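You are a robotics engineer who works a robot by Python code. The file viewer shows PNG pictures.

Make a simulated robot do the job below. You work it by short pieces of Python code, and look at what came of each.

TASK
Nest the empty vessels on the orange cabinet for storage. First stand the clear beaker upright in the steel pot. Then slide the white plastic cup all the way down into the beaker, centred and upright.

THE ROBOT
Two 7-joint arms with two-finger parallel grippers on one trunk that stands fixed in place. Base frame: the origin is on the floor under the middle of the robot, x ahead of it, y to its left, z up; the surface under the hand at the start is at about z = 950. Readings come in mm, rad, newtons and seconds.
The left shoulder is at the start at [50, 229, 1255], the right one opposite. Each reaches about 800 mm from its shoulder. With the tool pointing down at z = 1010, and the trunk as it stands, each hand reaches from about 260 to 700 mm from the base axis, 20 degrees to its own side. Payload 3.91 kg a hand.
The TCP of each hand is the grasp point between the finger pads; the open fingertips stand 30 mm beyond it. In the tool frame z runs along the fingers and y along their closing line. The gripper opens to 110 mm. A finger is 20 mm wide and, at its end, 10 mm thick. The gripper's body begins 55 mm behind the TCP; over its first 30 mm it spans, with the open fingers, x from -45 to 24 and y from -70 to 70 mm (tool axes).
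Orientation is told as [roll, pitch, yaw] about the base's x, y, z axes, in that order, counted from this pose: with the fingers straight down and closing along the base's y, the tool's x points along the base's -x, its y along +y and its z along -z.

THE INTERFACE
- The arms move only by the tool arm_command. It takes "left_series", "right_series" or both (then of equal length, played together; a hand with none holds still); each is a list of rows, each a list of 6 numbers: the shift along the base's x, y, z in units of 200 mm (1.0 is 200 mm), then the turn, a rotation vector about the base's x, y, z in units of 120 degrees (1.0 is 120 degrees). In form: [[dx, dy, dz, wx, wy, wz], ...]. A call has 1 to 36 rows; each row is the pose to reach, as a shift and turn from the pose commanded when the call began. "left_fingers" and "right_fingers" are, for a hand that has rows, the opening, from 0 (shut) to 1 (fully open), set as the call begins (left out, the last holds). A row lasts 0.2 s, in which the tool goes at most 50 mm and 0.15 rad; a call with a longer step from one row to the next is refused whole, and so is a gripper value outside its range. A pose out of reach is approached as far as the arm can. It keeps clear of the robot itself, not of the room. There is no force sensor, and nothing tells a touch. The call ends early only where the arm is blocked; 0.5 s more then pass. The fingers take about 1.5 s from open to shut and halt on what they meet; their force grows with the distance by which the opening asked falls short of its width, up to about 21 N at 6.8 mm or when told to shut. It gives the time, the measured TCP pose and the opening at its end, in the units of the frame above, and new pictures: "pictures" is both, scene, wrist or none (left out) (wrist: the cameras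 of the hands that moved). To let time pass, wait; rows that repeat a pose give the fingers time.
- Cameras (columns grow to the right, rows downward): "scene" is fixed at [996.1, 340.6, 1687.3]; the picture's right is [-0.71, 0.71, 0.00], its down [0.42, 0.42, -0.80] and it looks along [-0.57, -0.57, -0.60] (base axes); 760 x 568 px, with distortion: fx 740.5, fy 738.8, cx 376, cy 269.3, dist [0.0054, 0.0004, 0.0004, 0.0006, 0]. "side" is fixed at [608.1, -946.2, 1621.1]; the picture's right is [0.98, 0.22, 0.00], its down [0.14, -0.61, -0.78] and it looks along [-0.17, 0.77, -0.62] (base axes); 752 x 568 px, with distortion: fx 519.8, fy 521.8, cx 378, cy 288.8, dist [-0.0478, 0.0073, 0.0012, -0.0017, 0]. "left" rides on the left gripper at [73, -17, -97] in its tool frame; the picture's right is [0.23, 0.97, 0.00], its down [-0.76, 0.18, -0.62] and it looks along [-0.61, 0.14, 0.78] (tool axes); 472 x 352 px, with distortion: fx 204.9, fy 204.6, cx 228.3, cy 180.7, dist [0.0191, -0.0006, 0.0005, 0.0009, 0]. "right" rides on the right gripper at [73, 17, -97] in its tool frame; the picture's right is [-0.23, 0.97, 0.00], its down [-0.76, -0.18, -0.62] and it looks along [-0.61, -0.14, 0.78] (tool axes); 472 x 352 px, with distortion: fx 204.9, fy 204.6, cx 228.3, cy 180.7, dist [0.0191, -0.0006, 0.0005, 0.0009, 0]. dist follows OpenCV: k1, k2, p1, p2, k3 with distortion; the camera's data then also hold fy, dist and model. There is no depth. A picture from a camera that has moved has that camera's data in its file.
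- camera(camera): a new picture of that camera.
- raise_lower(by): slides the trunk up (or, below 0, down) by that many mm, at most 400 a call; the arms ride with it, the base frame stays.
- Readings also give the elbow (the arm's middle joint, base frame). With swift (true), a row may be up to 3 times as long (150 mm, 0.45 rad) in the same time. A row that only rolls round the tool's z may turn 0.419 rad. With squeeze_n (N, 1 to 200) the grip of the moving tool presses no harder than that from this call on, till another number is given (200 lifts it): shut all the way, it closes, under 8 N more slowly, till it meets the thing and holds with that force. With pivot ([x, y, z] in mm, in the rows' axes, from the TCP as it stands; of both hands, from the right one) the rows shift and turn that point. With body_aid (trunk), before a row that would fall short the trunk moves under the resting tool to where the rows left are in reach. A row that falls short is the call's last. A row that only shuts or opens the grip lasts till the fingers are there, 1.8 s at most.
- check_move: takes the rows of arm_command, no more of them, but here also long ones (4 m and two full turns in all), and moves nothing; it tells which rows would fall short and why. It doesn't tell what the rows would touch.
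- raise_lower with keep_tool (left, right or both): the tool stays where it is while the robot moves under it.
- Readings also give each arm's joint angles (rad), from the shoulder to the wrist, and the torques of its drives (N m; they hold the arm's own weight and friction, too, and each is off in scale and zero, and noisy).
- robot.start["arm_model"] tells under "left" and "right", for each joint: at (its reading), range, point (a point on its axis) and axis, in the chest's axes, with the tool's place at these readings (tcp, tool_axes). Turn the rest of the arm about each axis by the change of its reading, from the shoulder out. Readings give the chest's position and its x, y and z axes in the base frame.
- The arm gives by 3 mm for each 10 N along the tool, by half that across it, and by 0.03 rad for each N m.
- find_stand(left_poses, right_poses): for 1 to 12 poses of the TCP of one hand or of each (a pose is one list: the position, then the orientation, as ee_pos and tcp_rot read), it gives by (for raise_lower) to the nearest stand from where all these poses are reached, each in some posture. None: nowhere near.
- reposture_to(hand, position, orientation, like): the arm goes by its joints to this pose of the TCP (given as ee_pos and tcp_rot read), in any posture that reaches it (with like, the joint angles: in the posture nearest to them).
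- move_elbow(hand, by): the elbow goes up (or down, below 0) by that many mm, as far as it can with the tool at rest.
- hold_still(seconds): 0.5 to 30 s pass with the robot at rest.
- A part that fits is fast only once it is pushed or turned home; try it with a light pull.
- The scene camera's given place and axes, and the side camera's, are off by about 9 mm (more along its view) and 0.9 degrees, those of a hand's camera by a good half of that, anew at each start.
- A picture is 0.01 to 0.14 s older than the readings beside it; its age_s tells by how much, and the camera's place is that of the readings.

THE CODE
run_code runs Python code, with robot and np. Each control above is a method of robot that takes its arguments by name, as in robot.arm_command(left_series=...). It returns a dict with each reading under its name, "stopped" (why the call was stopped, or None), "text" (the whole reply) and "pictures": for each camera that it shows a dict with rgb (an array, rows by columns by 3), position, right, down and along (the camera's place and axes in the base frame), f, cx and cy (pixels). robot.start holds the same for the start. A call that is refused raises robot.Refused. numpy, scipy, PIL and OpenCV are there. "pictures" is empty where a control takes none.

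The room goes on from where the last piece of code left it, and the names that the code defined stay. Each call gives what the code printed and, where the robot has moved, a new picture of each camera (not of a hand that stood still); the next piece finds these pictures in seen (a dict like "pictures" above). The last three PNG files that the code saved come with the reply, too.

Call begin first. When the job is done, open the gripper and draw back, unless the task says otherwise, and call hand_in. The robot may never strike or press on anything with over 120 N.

Request:
begin()

```text
The code runs in /workdir/runs/start0.
time: 0.0
left_ee_pos: [414.0, 49.1, 1337.1]
left_tcp_rot: [0.0, 0.0, 0.0]
left_finger_gap: 110.0
left_joint angles: [2.096, 0.307, -1.398, 1.417, -1.094, 1.946, -1.895]
left_joint torques: [13.12, 1.54, 4.19, -2.28, -0.06, -0.16, 0.09]
left_elbow: [309.4, 303.8, 1409.8]
right_ee_pos: [284.0, -303.2, 1354.6]
right_tcp_rot: [-0.001, -0.001, 0.0]
right_finger_gap: 110.1
right_joint angles: [0.101, 2.239, 0.552, 1.93, -0.684, 1.819, -2.501]
right_joint torques: [5.13, 6.35, 4.24, -5.0, 0.04, 0.02, -0.09]
right_elbow: [43.0, -468.0, 1456.2]
trunk travel left (down, up): [-475.0, 28.0]
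chest position: [-0.7, 0.4, 1253.9]
chest axes: [[1.0, 0.0, 0.0], [0.0, 1.0, 0.0], [0.0, 0.0, 1.0]]
at 0 s; pictures: scene, right, left, side
```

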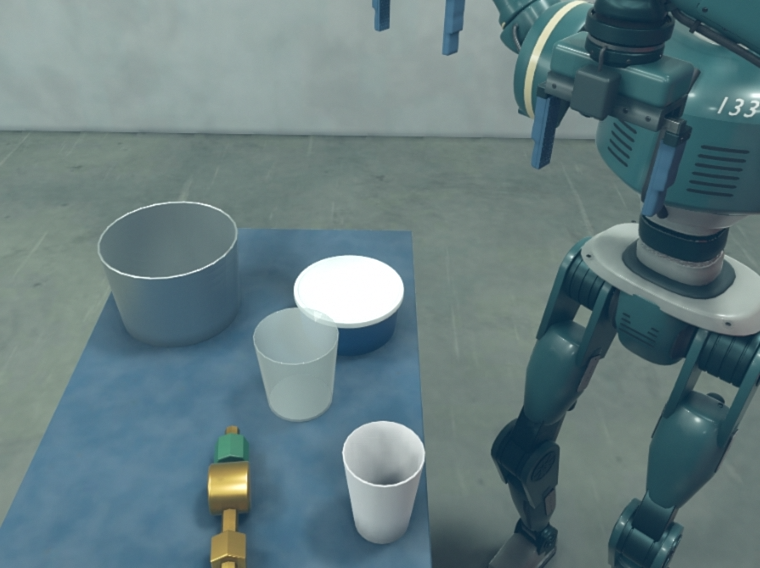

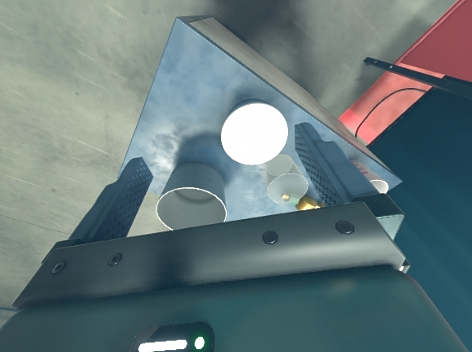

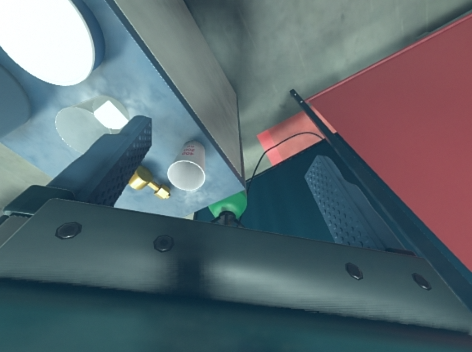

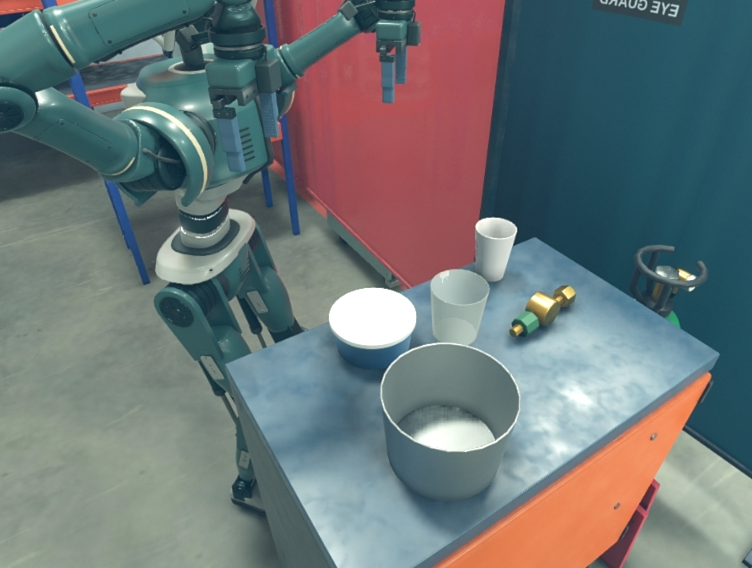

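```python
import cv2, json
from PIL import Image
S=robot.start
print(S.keys())
for k,v in S['pictures'].items():
    print(k,{a:(b if a!='rgb' else b.shape) for a,b in v.items()})
print(S['arm_model'])
def save(p,name,box=None,s=3):
    im=Image.fromarray(p['rgb'] if isinstance(p,dict) else p)
    if box: im=im.crop(box)
    im=im.resize((int(im.width*s),int(im.height*s)),Image.BICUBIC); im.save(name)
save(S['pictures']['scene'],'a.png',(80,180,460,568),3)
save(S['pictures']['side'],'b.png',(310,200,610,520),4)
```

```text
dict_keys(['stopped', 'text', 'time', 'left_ee_pos', 'left_tcp_rot', 'left_finger_gap', 'left_joint angles', 'left_joint torques', 'left_elbow', 'right_ee_pos', 'right_tcp_rot', 'right_finger_gap', 'right_joint angles', 'right_joint torques', 'right_elbow', 'trunk travel left (down, up)', 'chest position', 'chest axes', 'pictures', 'arm_model'])
scene {'position': array([ 996.1,  340.6, 1687.3]), 'right': array([-0.7083,  0.7059,  0.    ]), 'down': array([ 0.4224,  0.4238, -0.8012]), 'along': array([-0.5656, -0.5675, -0.5984]), 'f': 740.5, 'cx': 376.0, 'cy': 269.3, 'fy': 738.8, 'dist': array([0.0054, 0.0004, 0.0004, 0.0006, 0.    ]), 'model': 'radial', 'age_s': 0.026, 'rgb': (568, 760, 3)}
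right {'position': array([ 212.1, -287.6, 1450.6]), 'right': array([2.279e-01, 9.737e-01, 3.000e-04]), 'down': array([ 0.761 , -0.1782,  0.6238]), 'along': array([ 0.6074, -0.142 , -0.7816]), 'f': 204.9, 'cx': 228.3, 'cy': 180.7, 'fy': 204.6, 'dist': array([ 0.0191, -0.0006,  0.0005,  0.0009,  0.    ]), 'model': 'radial', 'age_s': 0.023, 'rgb': (352, 472, 3)}
left {'position': array([ 340.8,   31.2, 1435.7]), 'right': array([-2.276e-01,  9.738e-01,  6.000e-04]), 'down': array([0.7615, 0.1777, 0.6233]), 'along': array([ 0.6068,  0.1424, -0.7819]), 'f': 204.9, 'cx': 228.3, 'cy': 180.7, 'fy': 204.6, 'dist': array([ 0.0191, -0.0006,  0.0005,  0.0009,  0.    ]), 'model': 'radial', 'age_s': 0.024, 'rgb': (352, 472, 3)}
side {'position': array([ 608.1, -946.2, 1621.1]), 'right': array([0.9755, 0.22  , 0.    ]), 'down': array([ 0.1364, -0.6051, -0.7844]), 'along': array([-0.1725,  0.7652, -0.6203]), 'f': 519.8, 'cx': 378.0, 'cy': 288.8, 'fy': 521.8, 'dist': array([-0.0478,  0.0073,  0.0012, -0.0017,  0.    ]), 'model': 'radial', 'age_s': 0.031, 'rgb': (568, 752, 3)}
{'left': {'at': [2.09614, 0.30788, -1.39888, 1.41738, -1.09397, 1.94674, -1.8949], 'range': [[-1.15192, 2.96706], [-0.40143, 2.56563], [-2.56563, 2.56563], [0.03491, 2.51327], [-2.86234, 2.86234], [-2.00713, 2.00713], [-3.00197, 3.00197]], 'point': [[50.0, 164.6, 0.0], [50.0, 229.0, 0.0], [126.7, 257.2, 44.4], [309.0, 304.1, 154.1], [353.3, 228.4, 197.9], [413.8, 48.5, 272.8], [413.8, 48.5, 217.8]], 'axis': [[0.0, -1.0, 0.0], [-0.5015, 0.0, 0.8652], [-0.8245, -0.303, -0.4779], [0.5389, -0.1631, -0.8264], [-0.2965, 0.8816, -0.3673], [0.9478, 0.3187, -0.0001], [0.0, 0.0002, 1.0]], 'slides': [False, False, False, False, False, False, False], 'tcp': [413.8, 48.5, 82.8], 'tool_axes': [[-1.0, -0.0003, 0.0], [-0.0003, 1.0,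 -0.0002], [0.0, -0.0002, -1.0]]}, 'right': {'at': [0.10053, 2.23908, 0.55117, 1.92999, -0.68452, 1.81933, -2.50036], 'range': [[-1.15192, 2.96706], [-0.40143, 2.56563], [-2.56563, 2.56563], [0.03491, 2.51327], [-2.86234, 2.86234], [-2.00713, 2.00713], [-3.00197, 3.00197]], 'point': [[50.0, -164.6, 0.0], [50.0, -229.0, 0.0], [44.2, -302.0, 57.3], [46.8, -465.8, 201.0], [125.9, -422.6, 239.6], [284.4, -304.3, 289.9], [284.4, -304.3, 234.9]], 'axis': [[0.0, -1.0, 0.0], [-0.9949, 0.0, -0.1004], [-0.0622, -0.7849, 0.6164], [-0.5882, 0.5278, 0.6128], [0.7767, 0.5797, 0.2462], [-0.5981, 0.8014, -0.0001], [0.0002, 0.0, -1.0]], 'slides': [False, False, False, False, False, False, False], 'tcp': [284.4, -304.3, 99.9], 'tool_axes': [[-1.0, 0.0002, -0.0002], [0.0002, 1.0, 0.0], [0.0002, 0.0, -1.0]]}}
at 0 s; pictures: a.png, b.png
```

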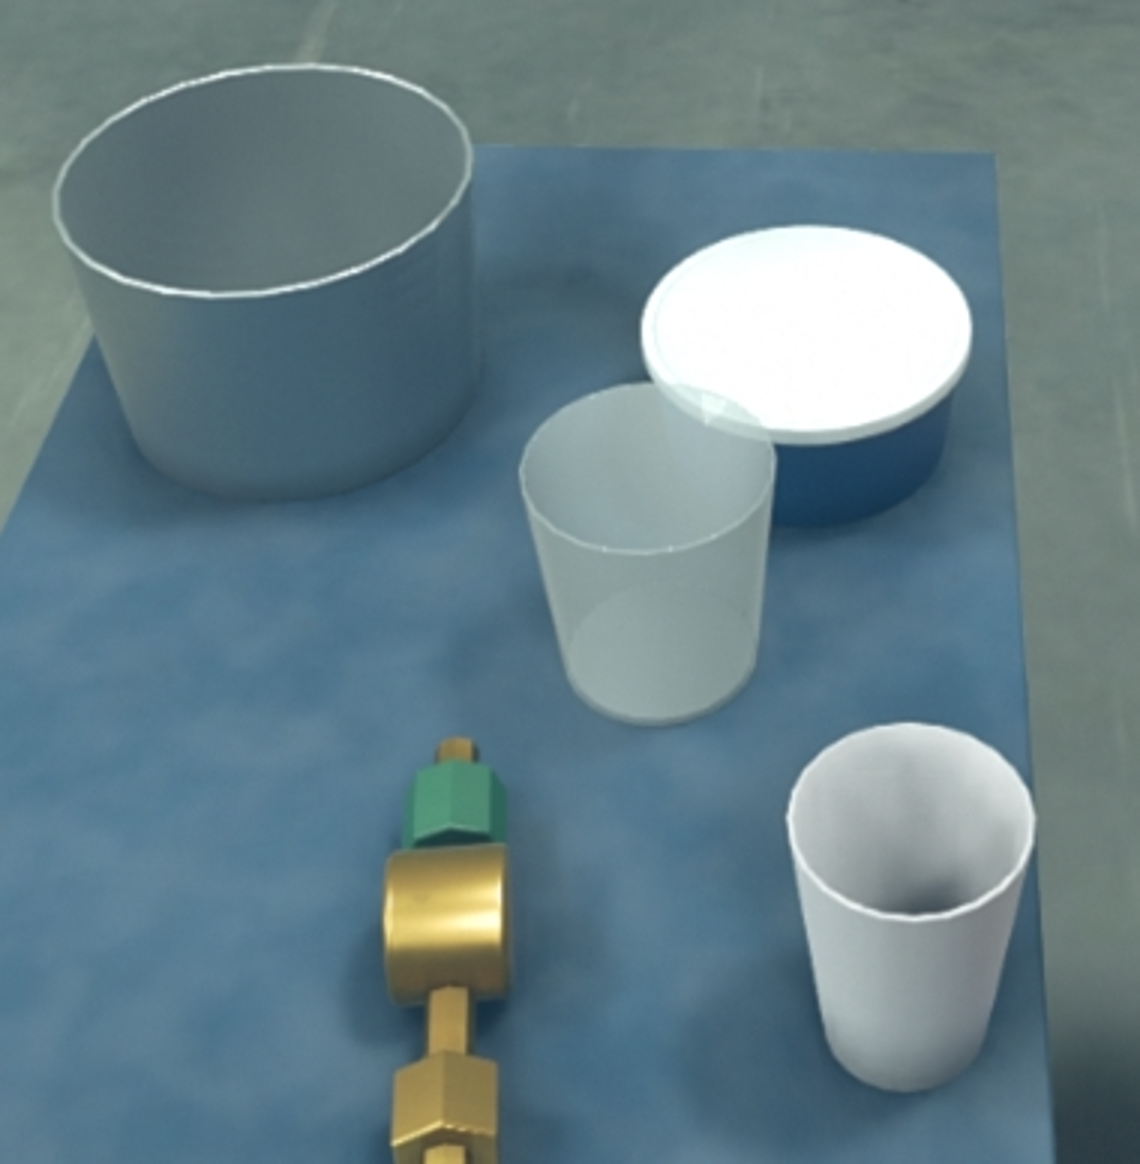

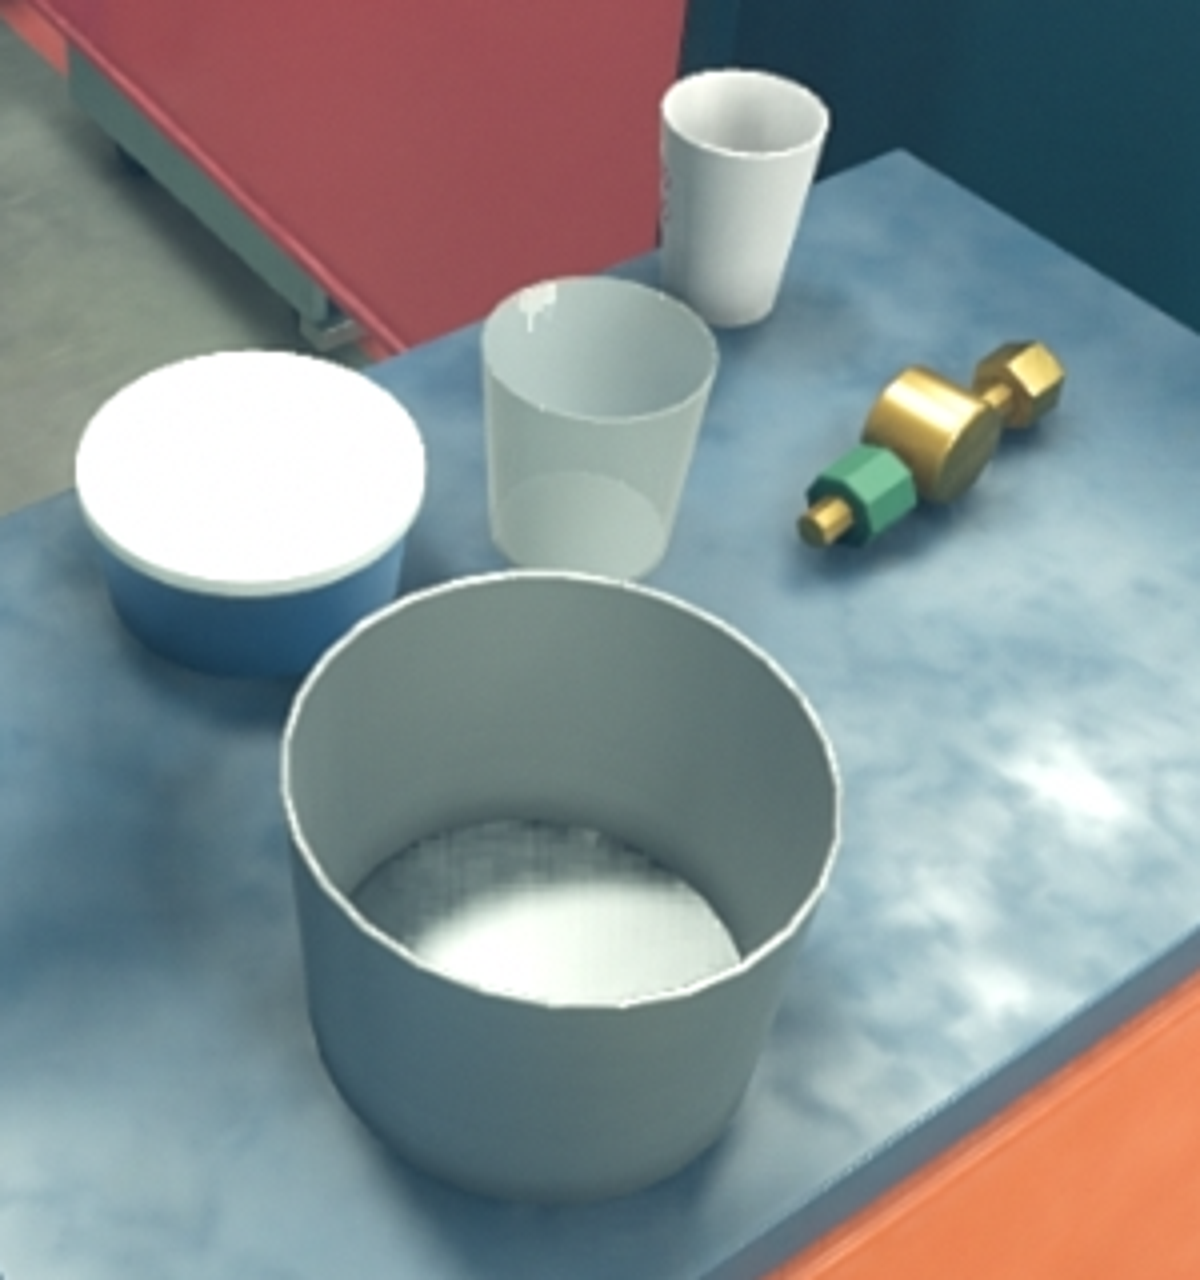

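```python
from scipy.optimize import least_squares
from scipy.spatial.transform import Rotation as Rot
def Kmat(p): return np.array([[p['f'],0,p['cx']],[0,p.get('fy',p['f']),p['cy']],[0,0,1.]])
def Rm(p):
    R=np.array([p['right'],p['down'],p['along']],float)
    u,s,vt=np.linalg.svd(R); return u@vt
def proj(p,X):
    X=np.atleast_2d(np.array(X,float))
    c=(X-p['position'])@Rm(p).T
    uv,_=cv2.projectPoints(c.reshape(-1,1,3),np.zeros(3),np.zeros(3),Kmat(p),np.array(p['dist'],float))
    return uv.reshape(-1,2)
def rays(p,uv):
    uv=np.atleast_2d(np.array(uv,float))
    n=cv2.undistortPoints(uv.reshape(-1,1,2),Kmat(p),np.array(p['dist'],float)).reshape(-1,2)
    d=np.c_[n,np.ones(len(n))]@Rm(p)
    return d/np.linalg.norm(d,axis=1)[:,None]
def onz(p,uv,z):
    d=rays(p,uv); t=(z-p['position'][2])/d[:,2]
    return p['position']+d*t[:,None]
def unc(pts,o,s): return (np.array(pts,float)+0.5)/s-0.5+np.array(o)
def circ(c,r,n=360):
    a=np.linspace(0,2*np.pi,n,endpoint=False)
    return np.c_[c[0]+r*np.cos(a),c[1]+r*np.sin(a),np.full(n,c[2])]
def fitc(obs,x0,fixz=None):
    def res(x):
        z=x[2] if fixz is None else fixz
        o=[]
        for p,uv in obs:
            P=onz(p,uv,z); o+=list(np.hypot(P[:,0]-x[0],P[:,1]-x[1])-x[3])
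        if fixz is not None: o.append(x[2]-fixz)
        return o
    r=least_squares(res,x0); return r.x.round(1),np.round(np.sqrt(np.mean(np.square(r.fun))),2)
sc=S['pictures']['scene']; sd=S['pictures']['side']
A=lambda q:unc(q,(80,180),3); B=lambda q:unc(q,(310,200),4)
D={'pot':(A([(57,200),(300,66),(471,160),(225,294),(110,125),(400,84),(400,247),(110,272)]),B([(284,770),(540,572),(840,800),(590,1005),(350,628),(750,650),(380,937),(780,935)])),
'beaker':(A([(521,470),(650,383),(776,460),(640,552),(560,412),(730,530),(560,530)]),B([(482,345),(590,277),(718,360),(610,421),(540,408),(665,293)])),
'cup':(A([(788,820),(910,724),(1034,820),(915,917),(830,747),(990,750),(830,892),(1000,890)]),B([(661,108),(740,69),(828,118),(755,154)])),
'tub':(A([(642,330),(805,226),(972,328),(810,432)]),B([(77,465),(250,351),(426,465),(250,583)]))}
for k,(a,b) in D.items():
    x,e=fitc([(sc,a),(sd,b)],[500,-100,1050,50]); print(k,x,e)
    print('   ',fitc([(sc,a)],x,x[2]),fitc([(sd,b)],x,x[2]))
print('bases')
for z in (940,950,960):
  print(z,'beaker',fitc([(sc,A([(566,670),(655,725),(757,655),(600,710),(720,708),(660,585)]))],[500,-100,950,40],z),fitc([(sd,B([(490,530),(580,472),(667,550),(640,580),(510,563)]))],[500,-100,950,40],z))
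  print(z,'cup',fitc([(sc,A([(825,1040),(905,1091),(987,1040),(855,1077),(960,1075)]))],[500,0,950,40],z))
  print(z,'pot',fitc([(sc,A([(135,445),(200,487),(280,498),(400,468),(470,405)]))],[500,-300,950,80],z),fitc([(sd,B([(325,1060),(420,1165),(550,1202),(680,1165),(745,1090)]))],[500,-300,950,80],z))
  print('corner',onz(sc,[(411,231)],z),onz(sd,[(226,363),(534,237),(718,355)],z))
```

```text
pot [ 595.2 -485.1 1094.8   92.7] 4.18
    (array([ 590.7, -483.6, 1094.8,   94.9]), np.float64(0.85)) (array([ 600. , -486.7, 1094.8,   90.4]), np.float64(0.64))
beaker [ 582.5 -222.4 1067.7   51.8] 4.27
    (array([ 576.9, -221.1, 1067.7,   52.9]), np.float64(0.53)) (array([ 590.1, -225.2, 1067.7,   50.9]), np.float64(0.42))
cup [ 635.8  -14.6 1068.7   42.4] 3.59
    (array([ 632.4,  -13.5, 1068.7,   42.6]), np.float64(0.43)) (array([ 642.7,  -16.7, 1068.7,   41.4]), np.float64(0.5))
tub [ 440.5 -283.7 1028.2   77.8] 6.88
    (array([ 431.5, -281.5, 1028.2,   79.5]), np.float64(0.42)) (array([ 449.6, -286.5, 1028.2,   75.5]), np.float64(0.09))
bases
940 beaker (array([-1.96000e+01,  4.31653e+04,  9.40000e+02,  4.33935e+04]), np.float64(26.85)) (array([ 590.7, -203.6,  940. ,   42.2]), np.float64(0.35))
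940 cup (array([626.9, -20.8, 940. ,  33. ]), np.float64(0.1))
940 pot (array([358722.5, 534822.1,    940. , 644028.5]), np.float64(20.78)) (array([ 601.7, -466. ,  940. ,   84.9]), np.float64(0.12))
corner [[ 162.75459772 -405.71309211  940.        ]] [[ 199.50395241 -374.64285182  940.        ]
 [ 744.53457343  175.21432706  940.        ]
 [1078.82962593 -158.72605884  940.        ]]
950 beaker (array([3.00000e-01, 4.23265e+04, 9.50000e+02, 4.25470e+04]), np.float64(26.49)) (array([ 590.9, -214.5,  950. ,   41.6]), np.float64(0.34))
950 cup (array([631.8, -15.9, 950. ,  32.5]), np.float64(0.1))
950 pot (array([8.8250530e+05, 1.3177375e+06, 9.5000000e+02, 1.5859854e+06]), np.float64(20.5)) (array([ 601.8, -473. ,  950. ,   83.7]), np.float64(0.12))
corner [[ 173.90601486 -395.72629843  950.        ]] [[ 205.50301345 -383.03452922  950.        ]
 [ 742.53142304  158.74957405  950.        ]
 [1071.91831149 -170.28785507  950.        ]]
960 beaker (array([3.88000e+01, 4.33855e+04, 9.60000e+02, 4.35979e+04]), np.float64(26.13)) (array([ 591.2, -225.4,  960. ,   41. ]), np.float64(0.34))
960 cup (array([636.8, -11.1, 960. ,  32.1]), np.float64(0.1))
960 pot (array([492945.6, 735432.7,    960. , 885377. ]), np.float64(20.23)) (array([ 601.9, -480.1,  960. ,   82.4]), np.float64(0.12))
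corner [[ 185.05743199 -385.73950474  960.        ]] [[ 211.5020745  -391.42620663  960.        ]
 [ 740.52827264  142.28482105  960.        ]
 [1065.00699706 -181.8496513   960.        ]]
at 0 s; pictures: none, as the robot has not moved
```

```python
R0=np.diag([-1.,1,-1])
def RR(roll=0,pitch=0,yaw=0): return Rot.from_euler('xyz',[roll,pitch,yaw],degrees=True).as_matrix()@R0
def Rread(r,h): return Rot.from_euler('xyz',r[h+'_tcp_rot']).as_matrix()@R0
cmd={h:[np.array(S[h+'_ee_pos'],float),RR()] for h in('left','right')}
last=S
def rows_to(h,pos,R,step=35,astep=0.12,hold=1):
    p0,Rc=cmd[h]; d=np.array(pos,float)-p0; w=Rot.from_matrix(R@Rc.T).as_rotvec()
    n=int(max(1,np.ceil(np.linalg.norm(d)/step),np.ceil(np.linalg.norm(w)/astep)))
    n=min(n,36-hold)
    rows=[list(np.r_[d*t/200,w*t/np.radians(120)]) for t in np.linspace(0,1,n+1)[1:]]
    return rows+[rows[-1]]*hold
def show(r,h):
    print(h,'t',r['time'],'pos',r[h+'_ee_pos'],'rot',np.degrees(r[h+'_tcp_rot']).round(1),'gap',r[h+'_finger_gap'],'chest',r['chest position'][2],'elbow',r[h+'_elbow'],'stopped',r['stopped'])
def move(h,pos,R=None,step=35,astep=0.12,hold=1,fingers=None,pics=None,**kw):
    global last
    if R is None: R=cmd[h][1]
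    a={h+'_series':rows_to(h,pos,R,step,astep,hold)}
    if fingers is not None: a[h+'_fingers']=fingers
    if pics: a['pictures']=pics
    r=robot.arm_command(**a,**kw); last=r
    cmd[h]=[np.array(pos,float),R]
    show(r,h)
    e=np.linalg.norm(np.array(r[h+'_ee_pos'])-pos)
    if r['stopped'] or e>4: print('!!',e,r['text'])
    return r
def chk(h,pos,R):
    r=robot.check_move(**{h+'_series':rows_to(h,pos,R,hold=0)}); print(r['text']); return r
views=[]
def grab(h,tag=''):
    r=robot.camera(camera=h); p=r['pictures'][h]
    p['tcp']=np.array(last[h+'_ee_pos'],float); p['Rt']=Rread(last,h); p['hand']=h; p['tag']=tag
    views.append(p); return p
fixed=[]
def grabfixed():
    o={}
    for c in('scene','side'): o[c]=robot.camera(camera=c)['pictures'][c]
    o['state']=last; fixed.append(o); return o
chk('right',[470,-260,1230],RR())
r=move('right',[470,-260,1230],RR())
p=grab('right'); grabfixed(); save(p,'a.png',None,3)
print(r['text'])
```

```text
every row is in reach
right t 2.1 pos [471.6, -260.8, 1228.5] rot [-0.1 -0.1  0. ] gap 110.1 chest 1254.7 elbow [218.2, -423.4, 1430.4] stopped None
time: 2.1
left_ee_pos: [413.7, 49.0, 1337.3]
left_tcp_rot: [0.0, 0.0, 0.0]
left_finger_gap: 110.0
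left_joint angles: [2.098, 0.307, -1.398, 1.414, -1.093, 1.95, -1.895]
left_joint torques: [12.74, 1.34, 3.92, -2.17, -0.06, -0.16, 0.07]
left_elbow: [309.4, 303.8, 1409.8]
right_ee_pos: [471.6, -260.8, 1228.5]
right_tcp_rot: [-0.001, -0.001, 0.0]
right_finger_gap: 110.1
right_joint angles: [-0.703, 2.424, 0.843, 1.604, -0.96, 1.494, -2.517]
right_joint torques: [11.78, 4.11, 5.48, -4.34, 0.01, -0.07, -0.03]
right_elbow: [218.2, -423.4, 1430.4]
right joints allow a turn about the tool's z of: [5.585, -0.524]
trunk travel left (down, up): [-475.0, 28.0]
chest position: [-0.4, 0.7, 1254.7]
chest axes: [[1.0, 0.0001, 0.0002], [-0.0001, 1.0, 0.0001], [-0.0002, -0.0001, 1.0]]
at 2 s; pictures: scene, right, side, a.png
```

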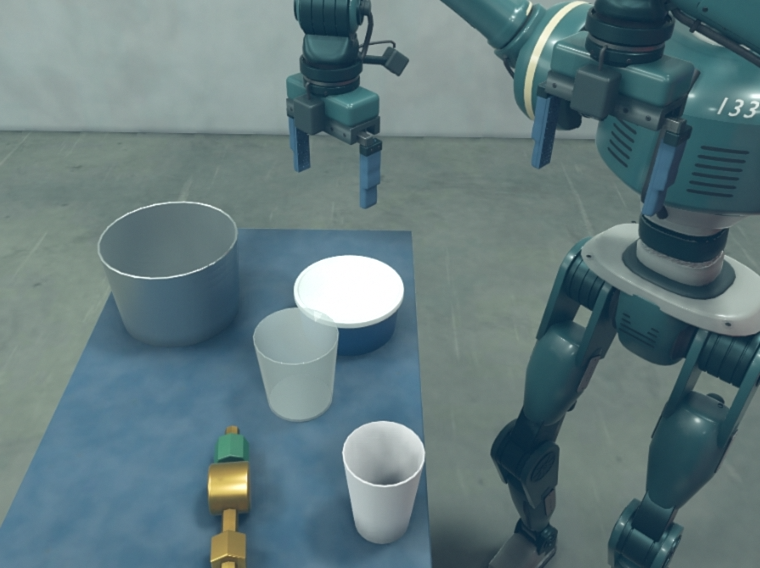

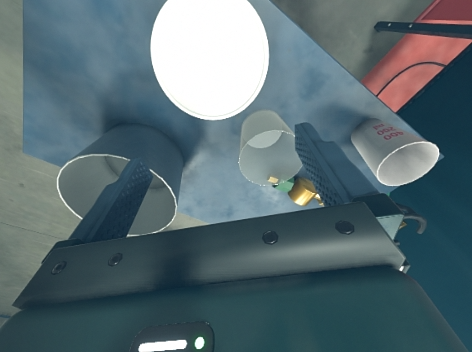

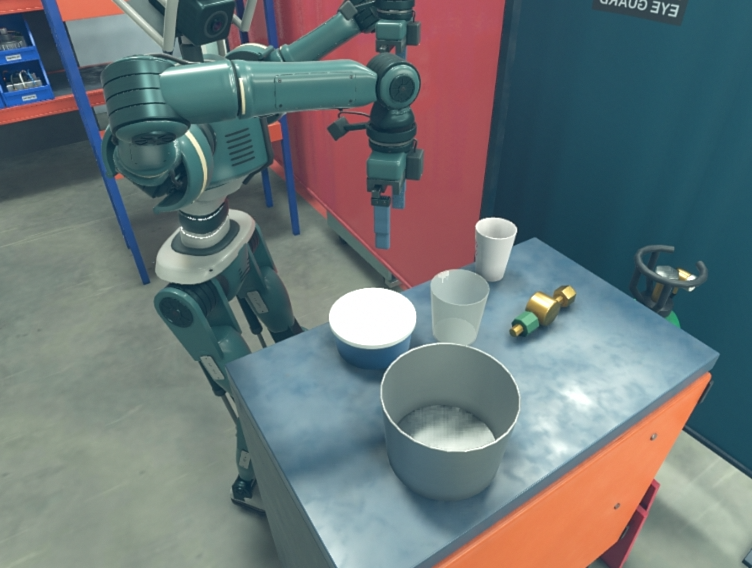

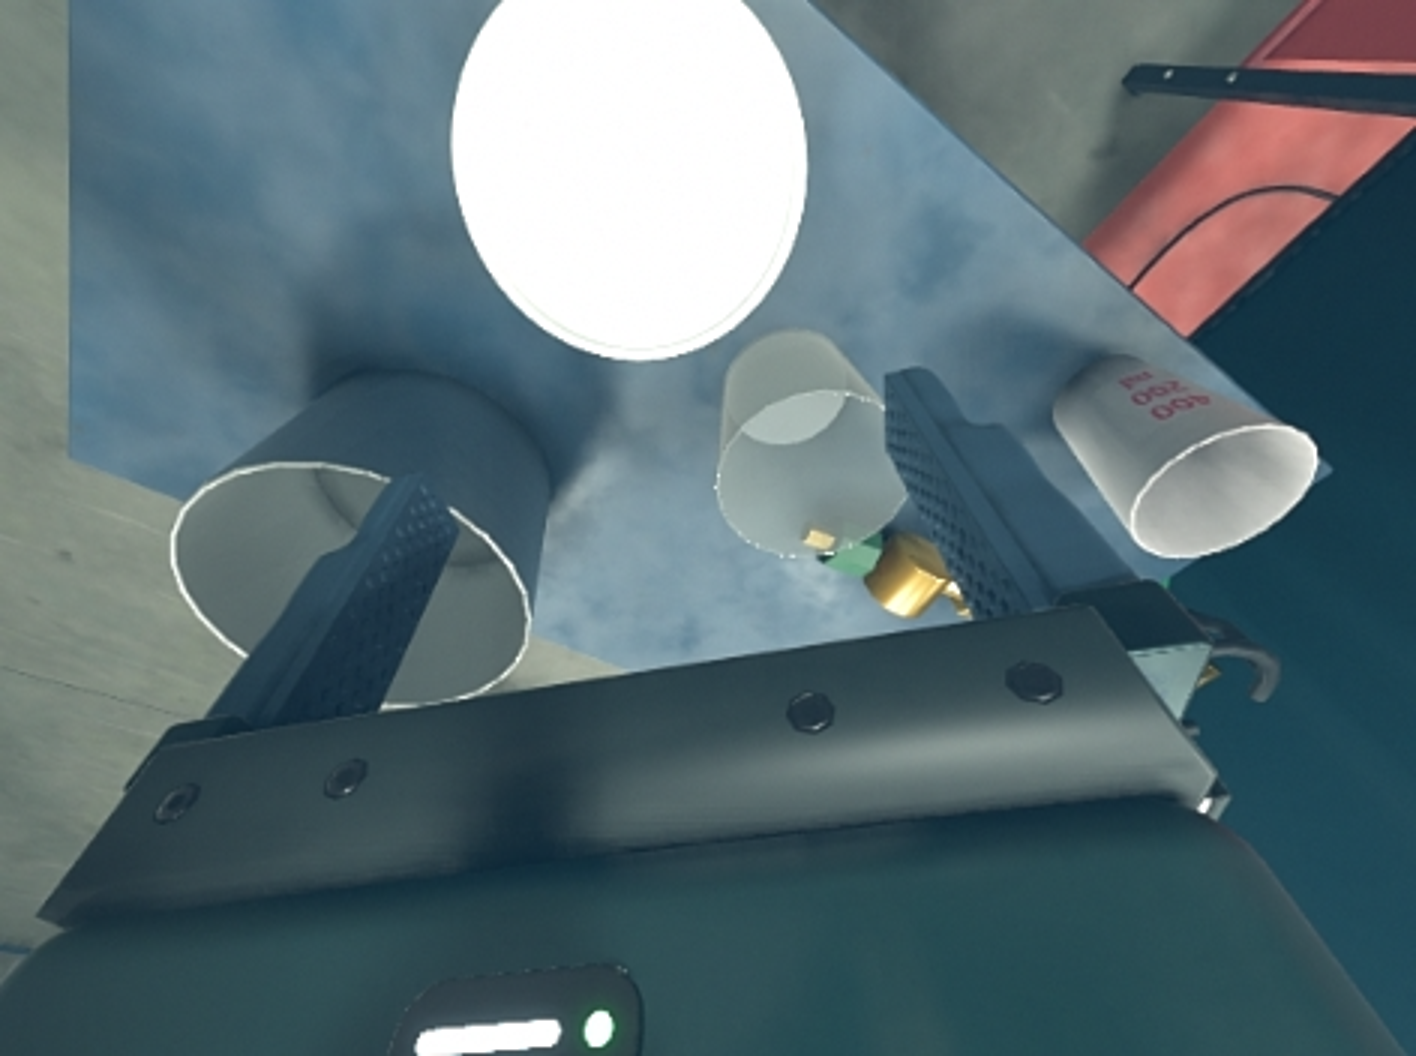

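```python
print(onz(sd,[(392,285),(300,215)],0))
grab('left')
r=move('left',[380,190,1337],RR())
grab('left')
poses=[([560,-225,1170],RR()),([600,-225,1150],RR(0,-20,0)),([600,-420,1190],RR(0,-20,-15)),]
for i,(P,R) in enumerate(poses):
    c=chk('right',P,R)
    if 'every row' not in c['text']: continue
    move('right',P,R,hold=2); p=grab('right'); grabfixed(); save(p,'v%d.png'%i,None,2.5)
```

```text
[[ 219.69646673 1099.436594      0.        ]
 [-469.63378375 1658.21013661    0.        ]]
left t 3.8 pos [382.6, 190.5, 1337.4] rot [0. 0. 0.] gap 110.0 chest 1254.3 elbow [222.5, 421.5, 1424.3] stopped None
right hand would fall short: row 4 (row 4: joint 1, 2 at its end (1 is at the shoulder); short by 4.0 mm and 0.0 rad; another posture of the arm reaches the last pose; with body_aid the robot looks for a place from which the rows are in reach)
every row is in reach
right t 5.5 pos [600.0, -224.5, 1150.6] rot [ -0.1 -19.9   0.1] gap 110.1 chest 1254.2 elbow [288.4, -383.8, 1382.0] stopped None
every row is in reach
right t 7.4 pos [599.9, -419.9, 1190.8] rot [ -0.1 -19.8 -14.8] gap 110.1 chest 1256.1 elbow [242.2, -442.9, 1370.9] stopped None
at 7 s; pictures: scene, right, left, side, v1.png, v2.png
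```

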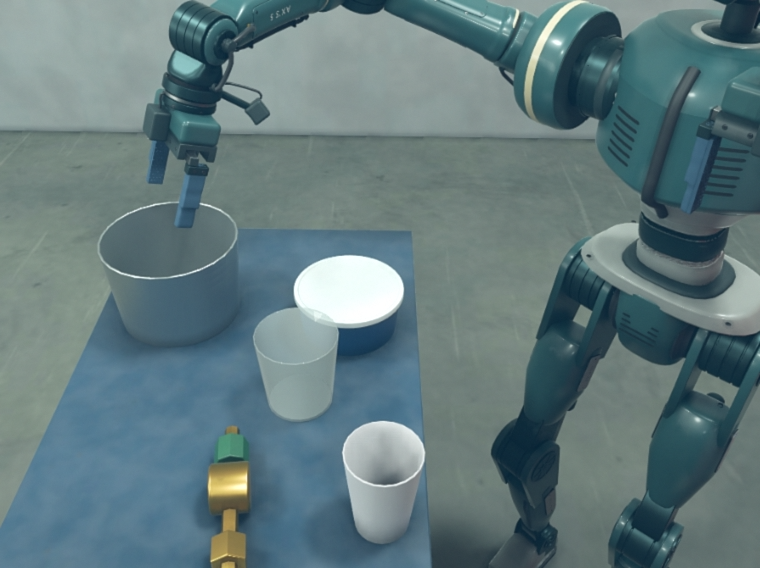

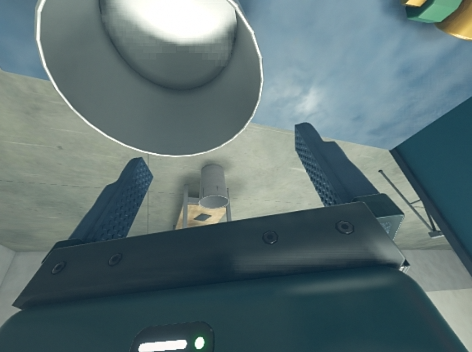

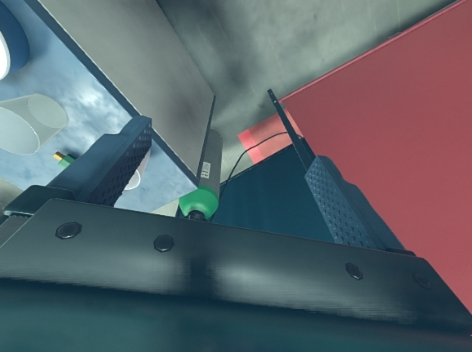

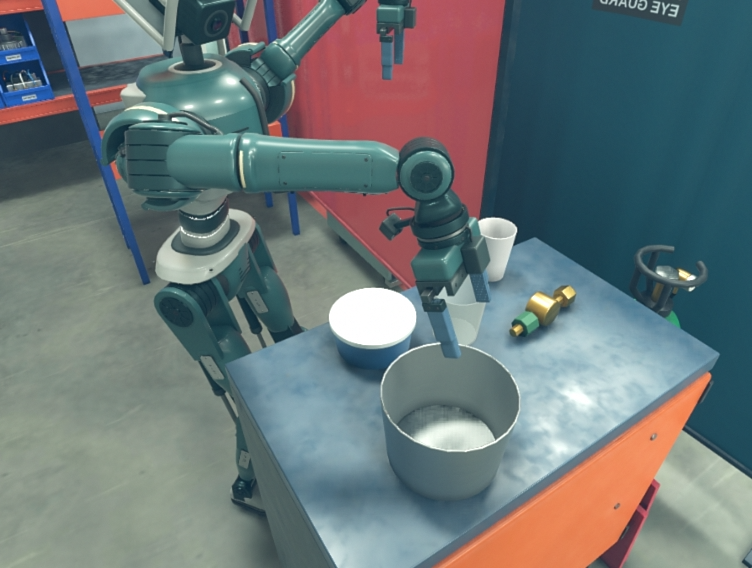

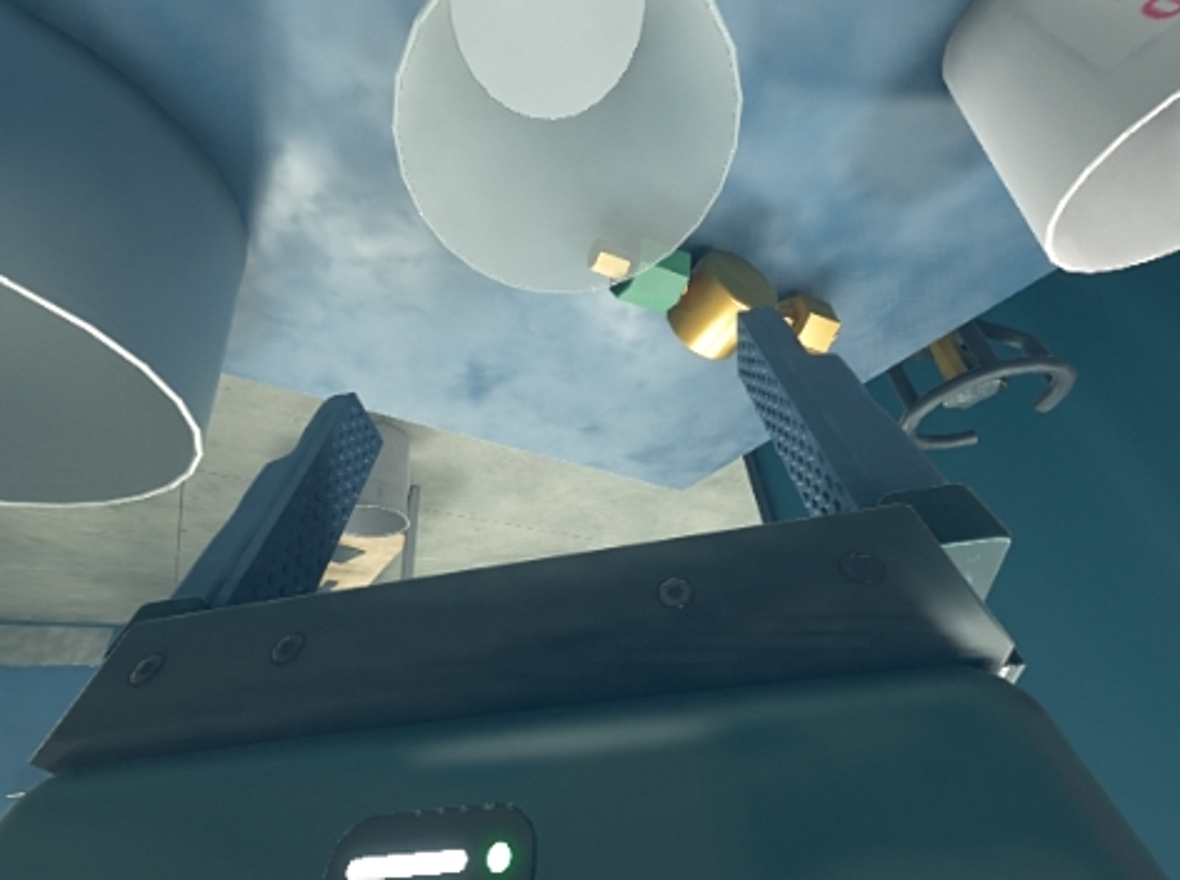

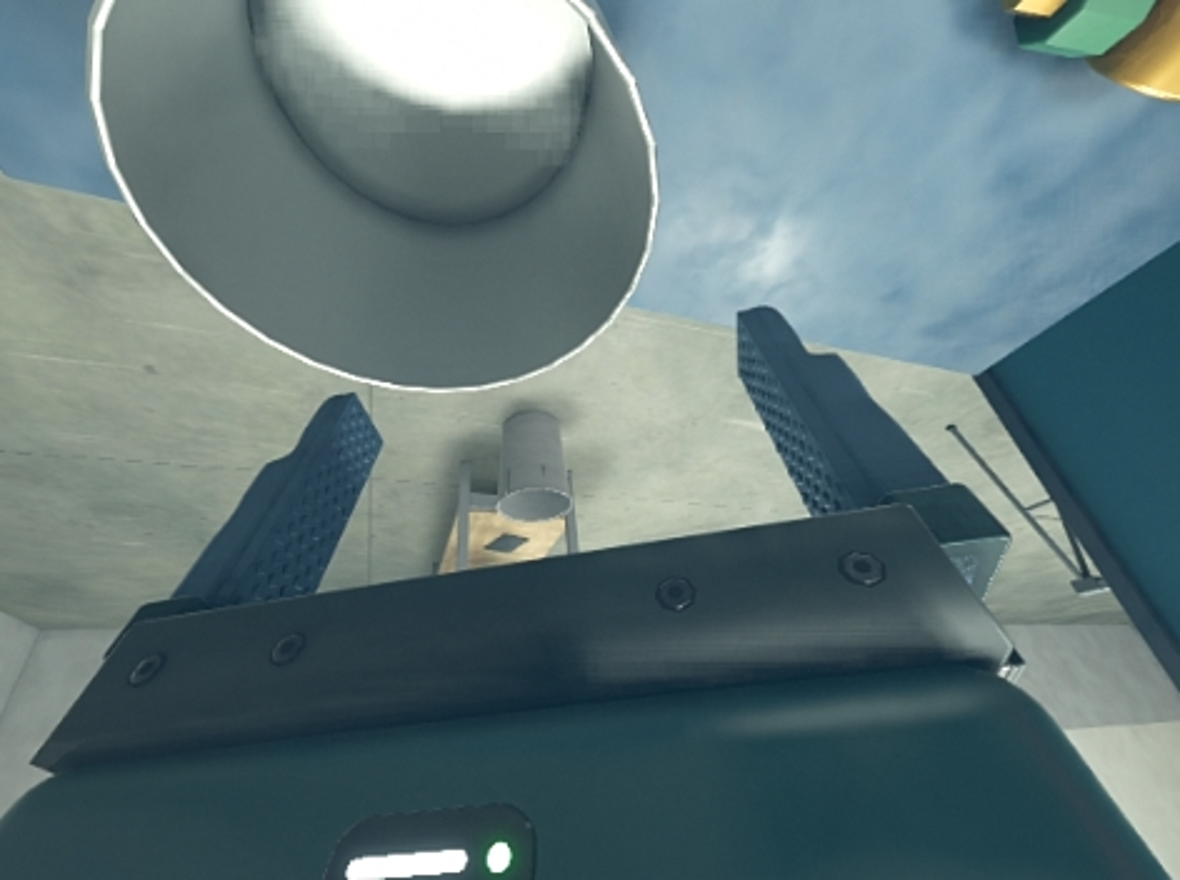

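```python
poses=[([530,-480,1170],RR(0,-12,-15)),([520,-340,1170],RR(0,-12,25)),([545,-225,1140],RR(0,-12,10)),([550,-130,1160],RR(0,-20,-20)),([570,-40,1150],RR(0,-22,15))]
for i,(P,R) in enumerate(poses):
    c=chk('right',P,R)
    if 'every row' not in c['text']: continue
    move('right',P,R,hold=2); p=grab('right'); grabfixed()
def mosaic(ims,name,cols=2,s=1.5):
    ims=[cv2.resize(i['rgb'] if isinstance(i,dict) else i,None,fx=s,fy=s,interpolation=cv2.INTER_CUBIC) for i in ims]
    while len(ims)%cols: ims.append(ims[0]*0)
    Image.fromarray(np.vstack([np.hstack(ims[i:i+cols]) for i in range(0,len(ims),cols)])).save(name)
mosaic(views[5:],'a.png')
print(len(views))
```

```text
every row is in reach
right t 8.6 pos [531.7, -479.0, 1171.1] rot [  0.1 -12.3 -14.8] gap 110.1 chest 1256.1 elbow [192.5, -487.9, 1357.0] stopped None
right hand would fall short: row 6 (row 6: joint 1, 7 at its end (1 is at the shoulder); short by 19.0 mm and 0.105 rad; another posture of the arm reaches the last pose; with body_aid the robot looks for a place from which the rows are in reach)
every row is in reach
right t 11.0 pos [544.2, -225.9, 1141.4] rot [  0.1 -12.1  10.1] gap 110.1 chest 1255.8 elbow [266.0, -409.9, 1381.3] stopped None
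right hand would fall short: row 4, 5 (row 4: joint 1, 2 at its end (1 is at the shoulder); short by 15.0 mm and 0.087 rad; another posture of the arm reaches the last pose; with body_aid the robot looks for a place from which the rows are in reach)
right hand would fall short: row 3, 4, 5, 6 (row 3: joint 1, 2 at its end (1 is at the shoulder); short by 20.0 mm and 0.017 rad; another posture of the arm reaches the last pose; with body_aid the robot looks for a place from which the rows are in reach)
7
at 11 s; pictures: scene, right, side, a.png
```

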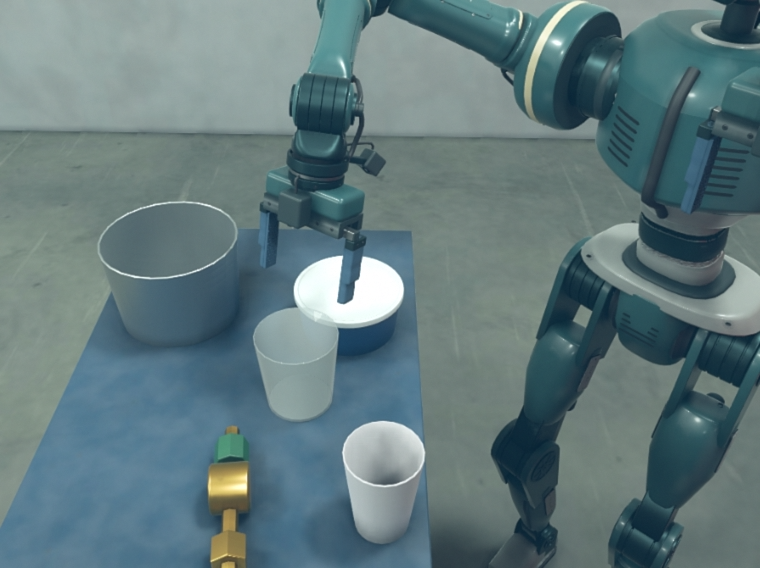

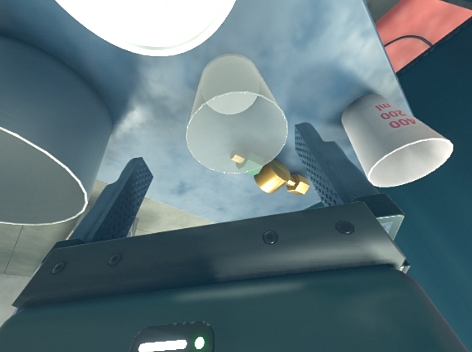

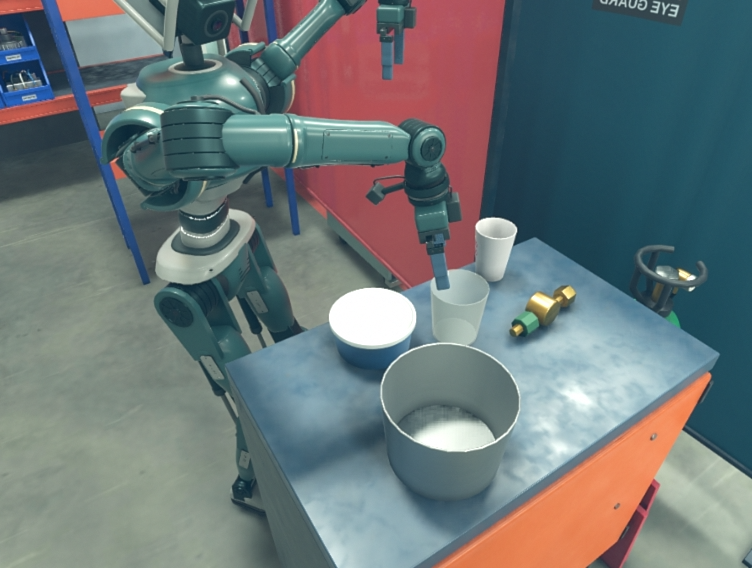

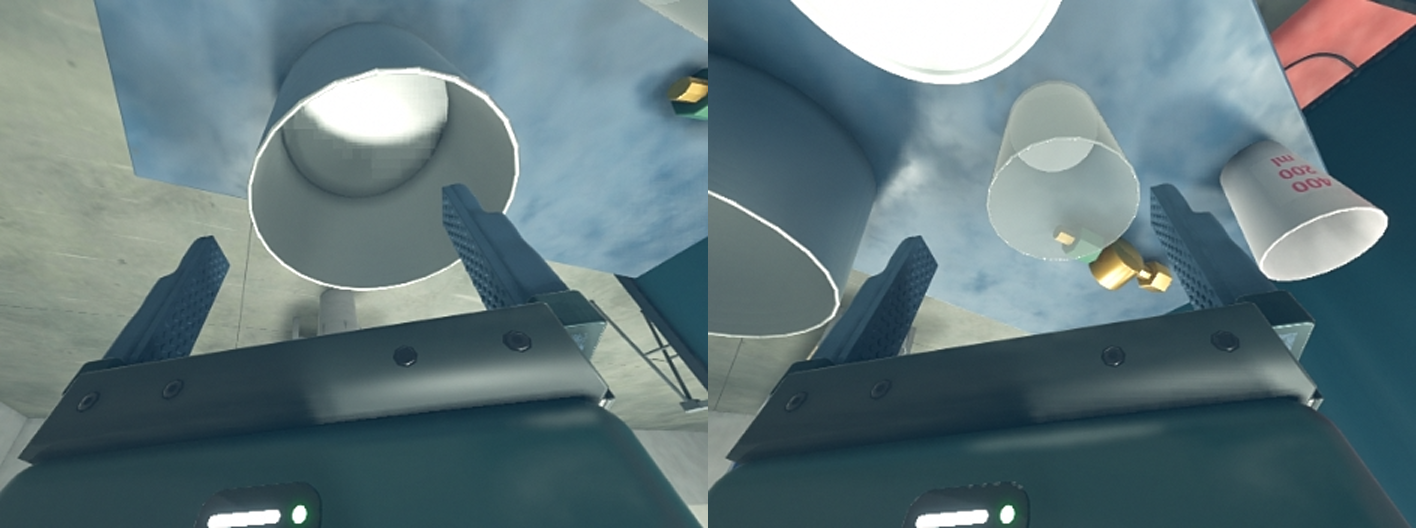

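```python
AM=S['arm_model']
def fk(h,q,full=False):
    m=AM[h]; R=np.eye(3); t=np.zeros(3); pts=[]
    for i in range(7):
        a=np.array(m['axis'][i]);a=a/np.linalg.norm(a); p=np.array(m['point'][i])
        pts.append(R@p+t)
        Ri=Rot.from_rotvec(a*(q[i]-m['at'][i])).as_matrix()
        t=R@(p-Ri@p)+t; R=R@Ri
    P=R@np.array(m['tcp'])+t; T=R@np.array(m['tool_axes']).T
    return (P,T,pts) if full else (P,T)
q=last['right_joint angles'];print(q, fk('right',q)[0]+last['chest position'], last['right_ee_pos'])
def ik(h,P,R,q0,cz=1255,margin=0.08):
    rg=np.array(AM[h]['range']); lo=rg[:,0]+margin; hi=rg[:,1]-margin
    def f(q):
        p,T=fk(h,q); return np.r_[p+[0,0,cz]-P,200*Rot.from_matrix(T@R.T).as_rotvec(),0.3*(q-q0)]
    r=least_squares(f,np.clip(q0,lo+1e-3,hi-1e-3),bounds=(lo,hi))
    return r.x,np.linalg.norm(r.fun[:6])
rng=np.random.default_rng(0)
rg=np.array(AM['right']['range'])
for name,P,R in [('cup',[636,-15,1070],RR(0,-15,0)),('beaker',[583,-222,1060],RR(0,-15,0)),('pot',[595,-485,1060],RR(0,-15,0)),('pot up',[595,-485,1220],RR(0,-15,0))]:
    print(name)
    for k in range(10):
        q,e=ik('right',np.array(P),R,rng.uniform(rg[:,0],rg[:,1]))
        if e<2: print('  ',q.round(2),round(e,1),(fk('right',q,True)[2][3]+[0,0,1255]).round())
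# max reach
best=0
for q4 in np.linspace(0.035,1,20):
    q=np.array(AM['right']['at']);q[3]=q4; p=fk('right',q,True)[2]; print(round(q4,2),np.linalg.norm(p[5]-p[1]).round(1),end='; ')
```

```text
[-0.998, 2.466, 0.951, 1.564, -1.236, 1.176, -2.583] [ 545.83630535 -225.83823185 1142.6722406 ] [544.2, -225.9, 1141.4]
cup
   [ 1.88 -0.13 -2.42  0.8   2.28 -1.04  0.71] 0.0 [ 346. -176. 1334.]
   [ 1.47  0.   -1.33  0.8  -1.99  1.48 -2.37] 0.0 [ 359. -210. 1229.]
   [ 1.59  0.01 -1.63  0.8  -1.7   1.36 -2.34] 0.0 [ 360. -212. 1260.]
   [ 1.17 -0.29 -0.3   0.8   0.06 -1.73  0.42] 0.0 [ 329. -135. 1156.]
   [ 1.23 -0.16 -0.64  0.8   0.44 -1.69  0.56] 0.0 [ 342. -168. 1169.]
beaker
   [ 1.19  0.61 -1.    1.45  1.04 -1.65  0.66] 0.0 [ 299. -393. 1166.]
   [ 1.12  0.57 -0.89  1.45  0.96 -1.71  0.63] 0.0 [ 298. -384. 1150.]
   [ 1.04  0.5  -0.73  1.45  0.83 -1.79  0.56] 0.0 [ 297. -366. 1127.]
   [ 0.91  0.32 -0.43  1.45  0.54 -1.93  0.38] 0.0 [ 296. -320. 1088.]
pot
   [ 1.    0.54  0.01  0.97  0.39 -1.78 -0.31] 0.0 [ 285. -388. 1129.]
   [1.97 0.21 2.49 0.97 0.8  0.94 2.29] 0.0 [ 333. -305. 1357.]
   [1.97 0.21 2.49 0.97 0.8  0.94 2.29] 0.0 [ 333. -305. 1357.]
   [1.8  0.06 2.07 0.97 1.31 1.15 2.16] 0.0 [ 353. -266. 1315.]
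   [-1.07  2.47  0.27  0.97 -0.54  0.88  2.9 ] 0.0 [ 275. -418. 1356.]
   [ 1.    0.52  0.04  0.97 -2.78  1.78  2.82] 0.0 [ 287. -385. 1128.]
   [-1.07  2.47  0.27  0.97  2.59 -0.88 -0.24] 0.0 [ 275. -418. 1356.]
   [ 1.    0.52  0.04  0.97 -2.78  1.78  2.82] 0.0 [ 287. -385. 1128.]
pot up
   [-0.88  2.49  0.4   0.8  -0.66  1.27  2.92] 1.1 [ 254. -412. 1401.]
   [1.9  0.07 1.67 0.8  1.45 1.55 2.28] 0.0 [ 342. -270. 1354.]
   [2.15 0.17 2.29 0.8  0.78 1.3  2.4 ] 0.0 [ 311. -297. 1409.]
   [ 1.89  0.85 -1.64  0.8   1.62 -1.58 -0.05] 0.0 [ 258. -449. 1323.]
   [ 1.74  0.84 -1.29  0.8   1.38 -1.68 -0.06] 0.0 [ 267. -447. 1298.]
   [2.21 0.24 2.49 0.8  0.56 1.25 2.47] 0.0 [ 300. -313. 1420.]
0.04 610.6; 0.09 611.2; 0.14 611.3; 0.19 611.1; 0.24 610.5; 0.29 609.4; 0.34 608.0; 0.39 606.2; 0.44 604.0; 0.49 601.4; 0.54 598.4; 0.59 595.1; 0.64 591.3; 0.7 587.2; 0.75 582.7; 0.8 577.8; 0.85 572.5; 0.9 566.9; 0.95 560.9; 1.0 554.6;
at 11 s; pictures: none, as the robot has not moved
```

```python
p=views[6]
for x in(10,-10):
    for y in(-55,55):
        X=p['tcp']+p['Rt']@np.array([x,y,30.]); print(x,y,proj(p,X).round(1))
for v in views: print(v['hand'],(v['Rt'].T@(v['position']-v['tcp'])).round(1),(Rm(v)@v['Rt'])[2].round(4))
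save(views[4],'a.png',(110,140,170,200),12); save(views[4],'b.png',(280,110,340,170),12)
C={'pot':[595,-485,1095,92.7],'beaker':[582.5,-222.4,1067.7,51.8],'cup':[635.8,-14.6,1068.7,42.4]}
def overlay(p,cs,s=3,box=None,n=48):
    im=cv2.resize(p['rgb'],None,fx=s,fy=s,interpolation=cv2.INTER_CUBIC)
    for c in cs:
        X=circ(c[:3],c[3],n); ok=((X-p['position'])@Rm(p)[2])>20
        for u,v in proj(p,X[ok]) if ok.any() else []:
            if abs(u)<2000 and abs(v)<2000: cv2.circle(im,(int(round((u+.5)*s-.5)),int(round((v+.5)*s-.5))),1,(255,0,0),-1)
    if box: im=im[int(box[1]*s):int(box[3]*s),int(box[0]*s):int(box[2]*s)]
    return im
mosaic([overlay(v,C.values(),1.5) for v in views if v['hand']=='right']+[overlay(views[1],C.values(),1.5)],'c.png',2,1)
```

```text
10 -55 [[150.8 152.8]]
10 55 [[309.5 118.6]]
-10 -55 [[162.6 174.6]]
-10 55 [[309.1 145.7]]
right [ 72.9  17.  -97.8] [-0.6052 -0.1408  0.7835]
left [ 73.2 -17.9 -98.5] [-0.6071  0.1423  0.7817]
left [ 71.8 -18.  -97.4] [-0.6083  0.1418  0.781 ]
right [ 71.4  16.7 -97.2] [-0.6095 -0.1422  0.78  ]
right [ 72.2  17.9 -94.9] [-0.6094 -0.1414  0.7801]
right [ 72.5  15.4 -96. ] [-0.6054 -0.1418  0.7831]
right [ 71.2  16.1 -97.2] [-0.6069 -0.1413  0.7821]
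at 11 s; pictures: a.png, b.png, c.png
```

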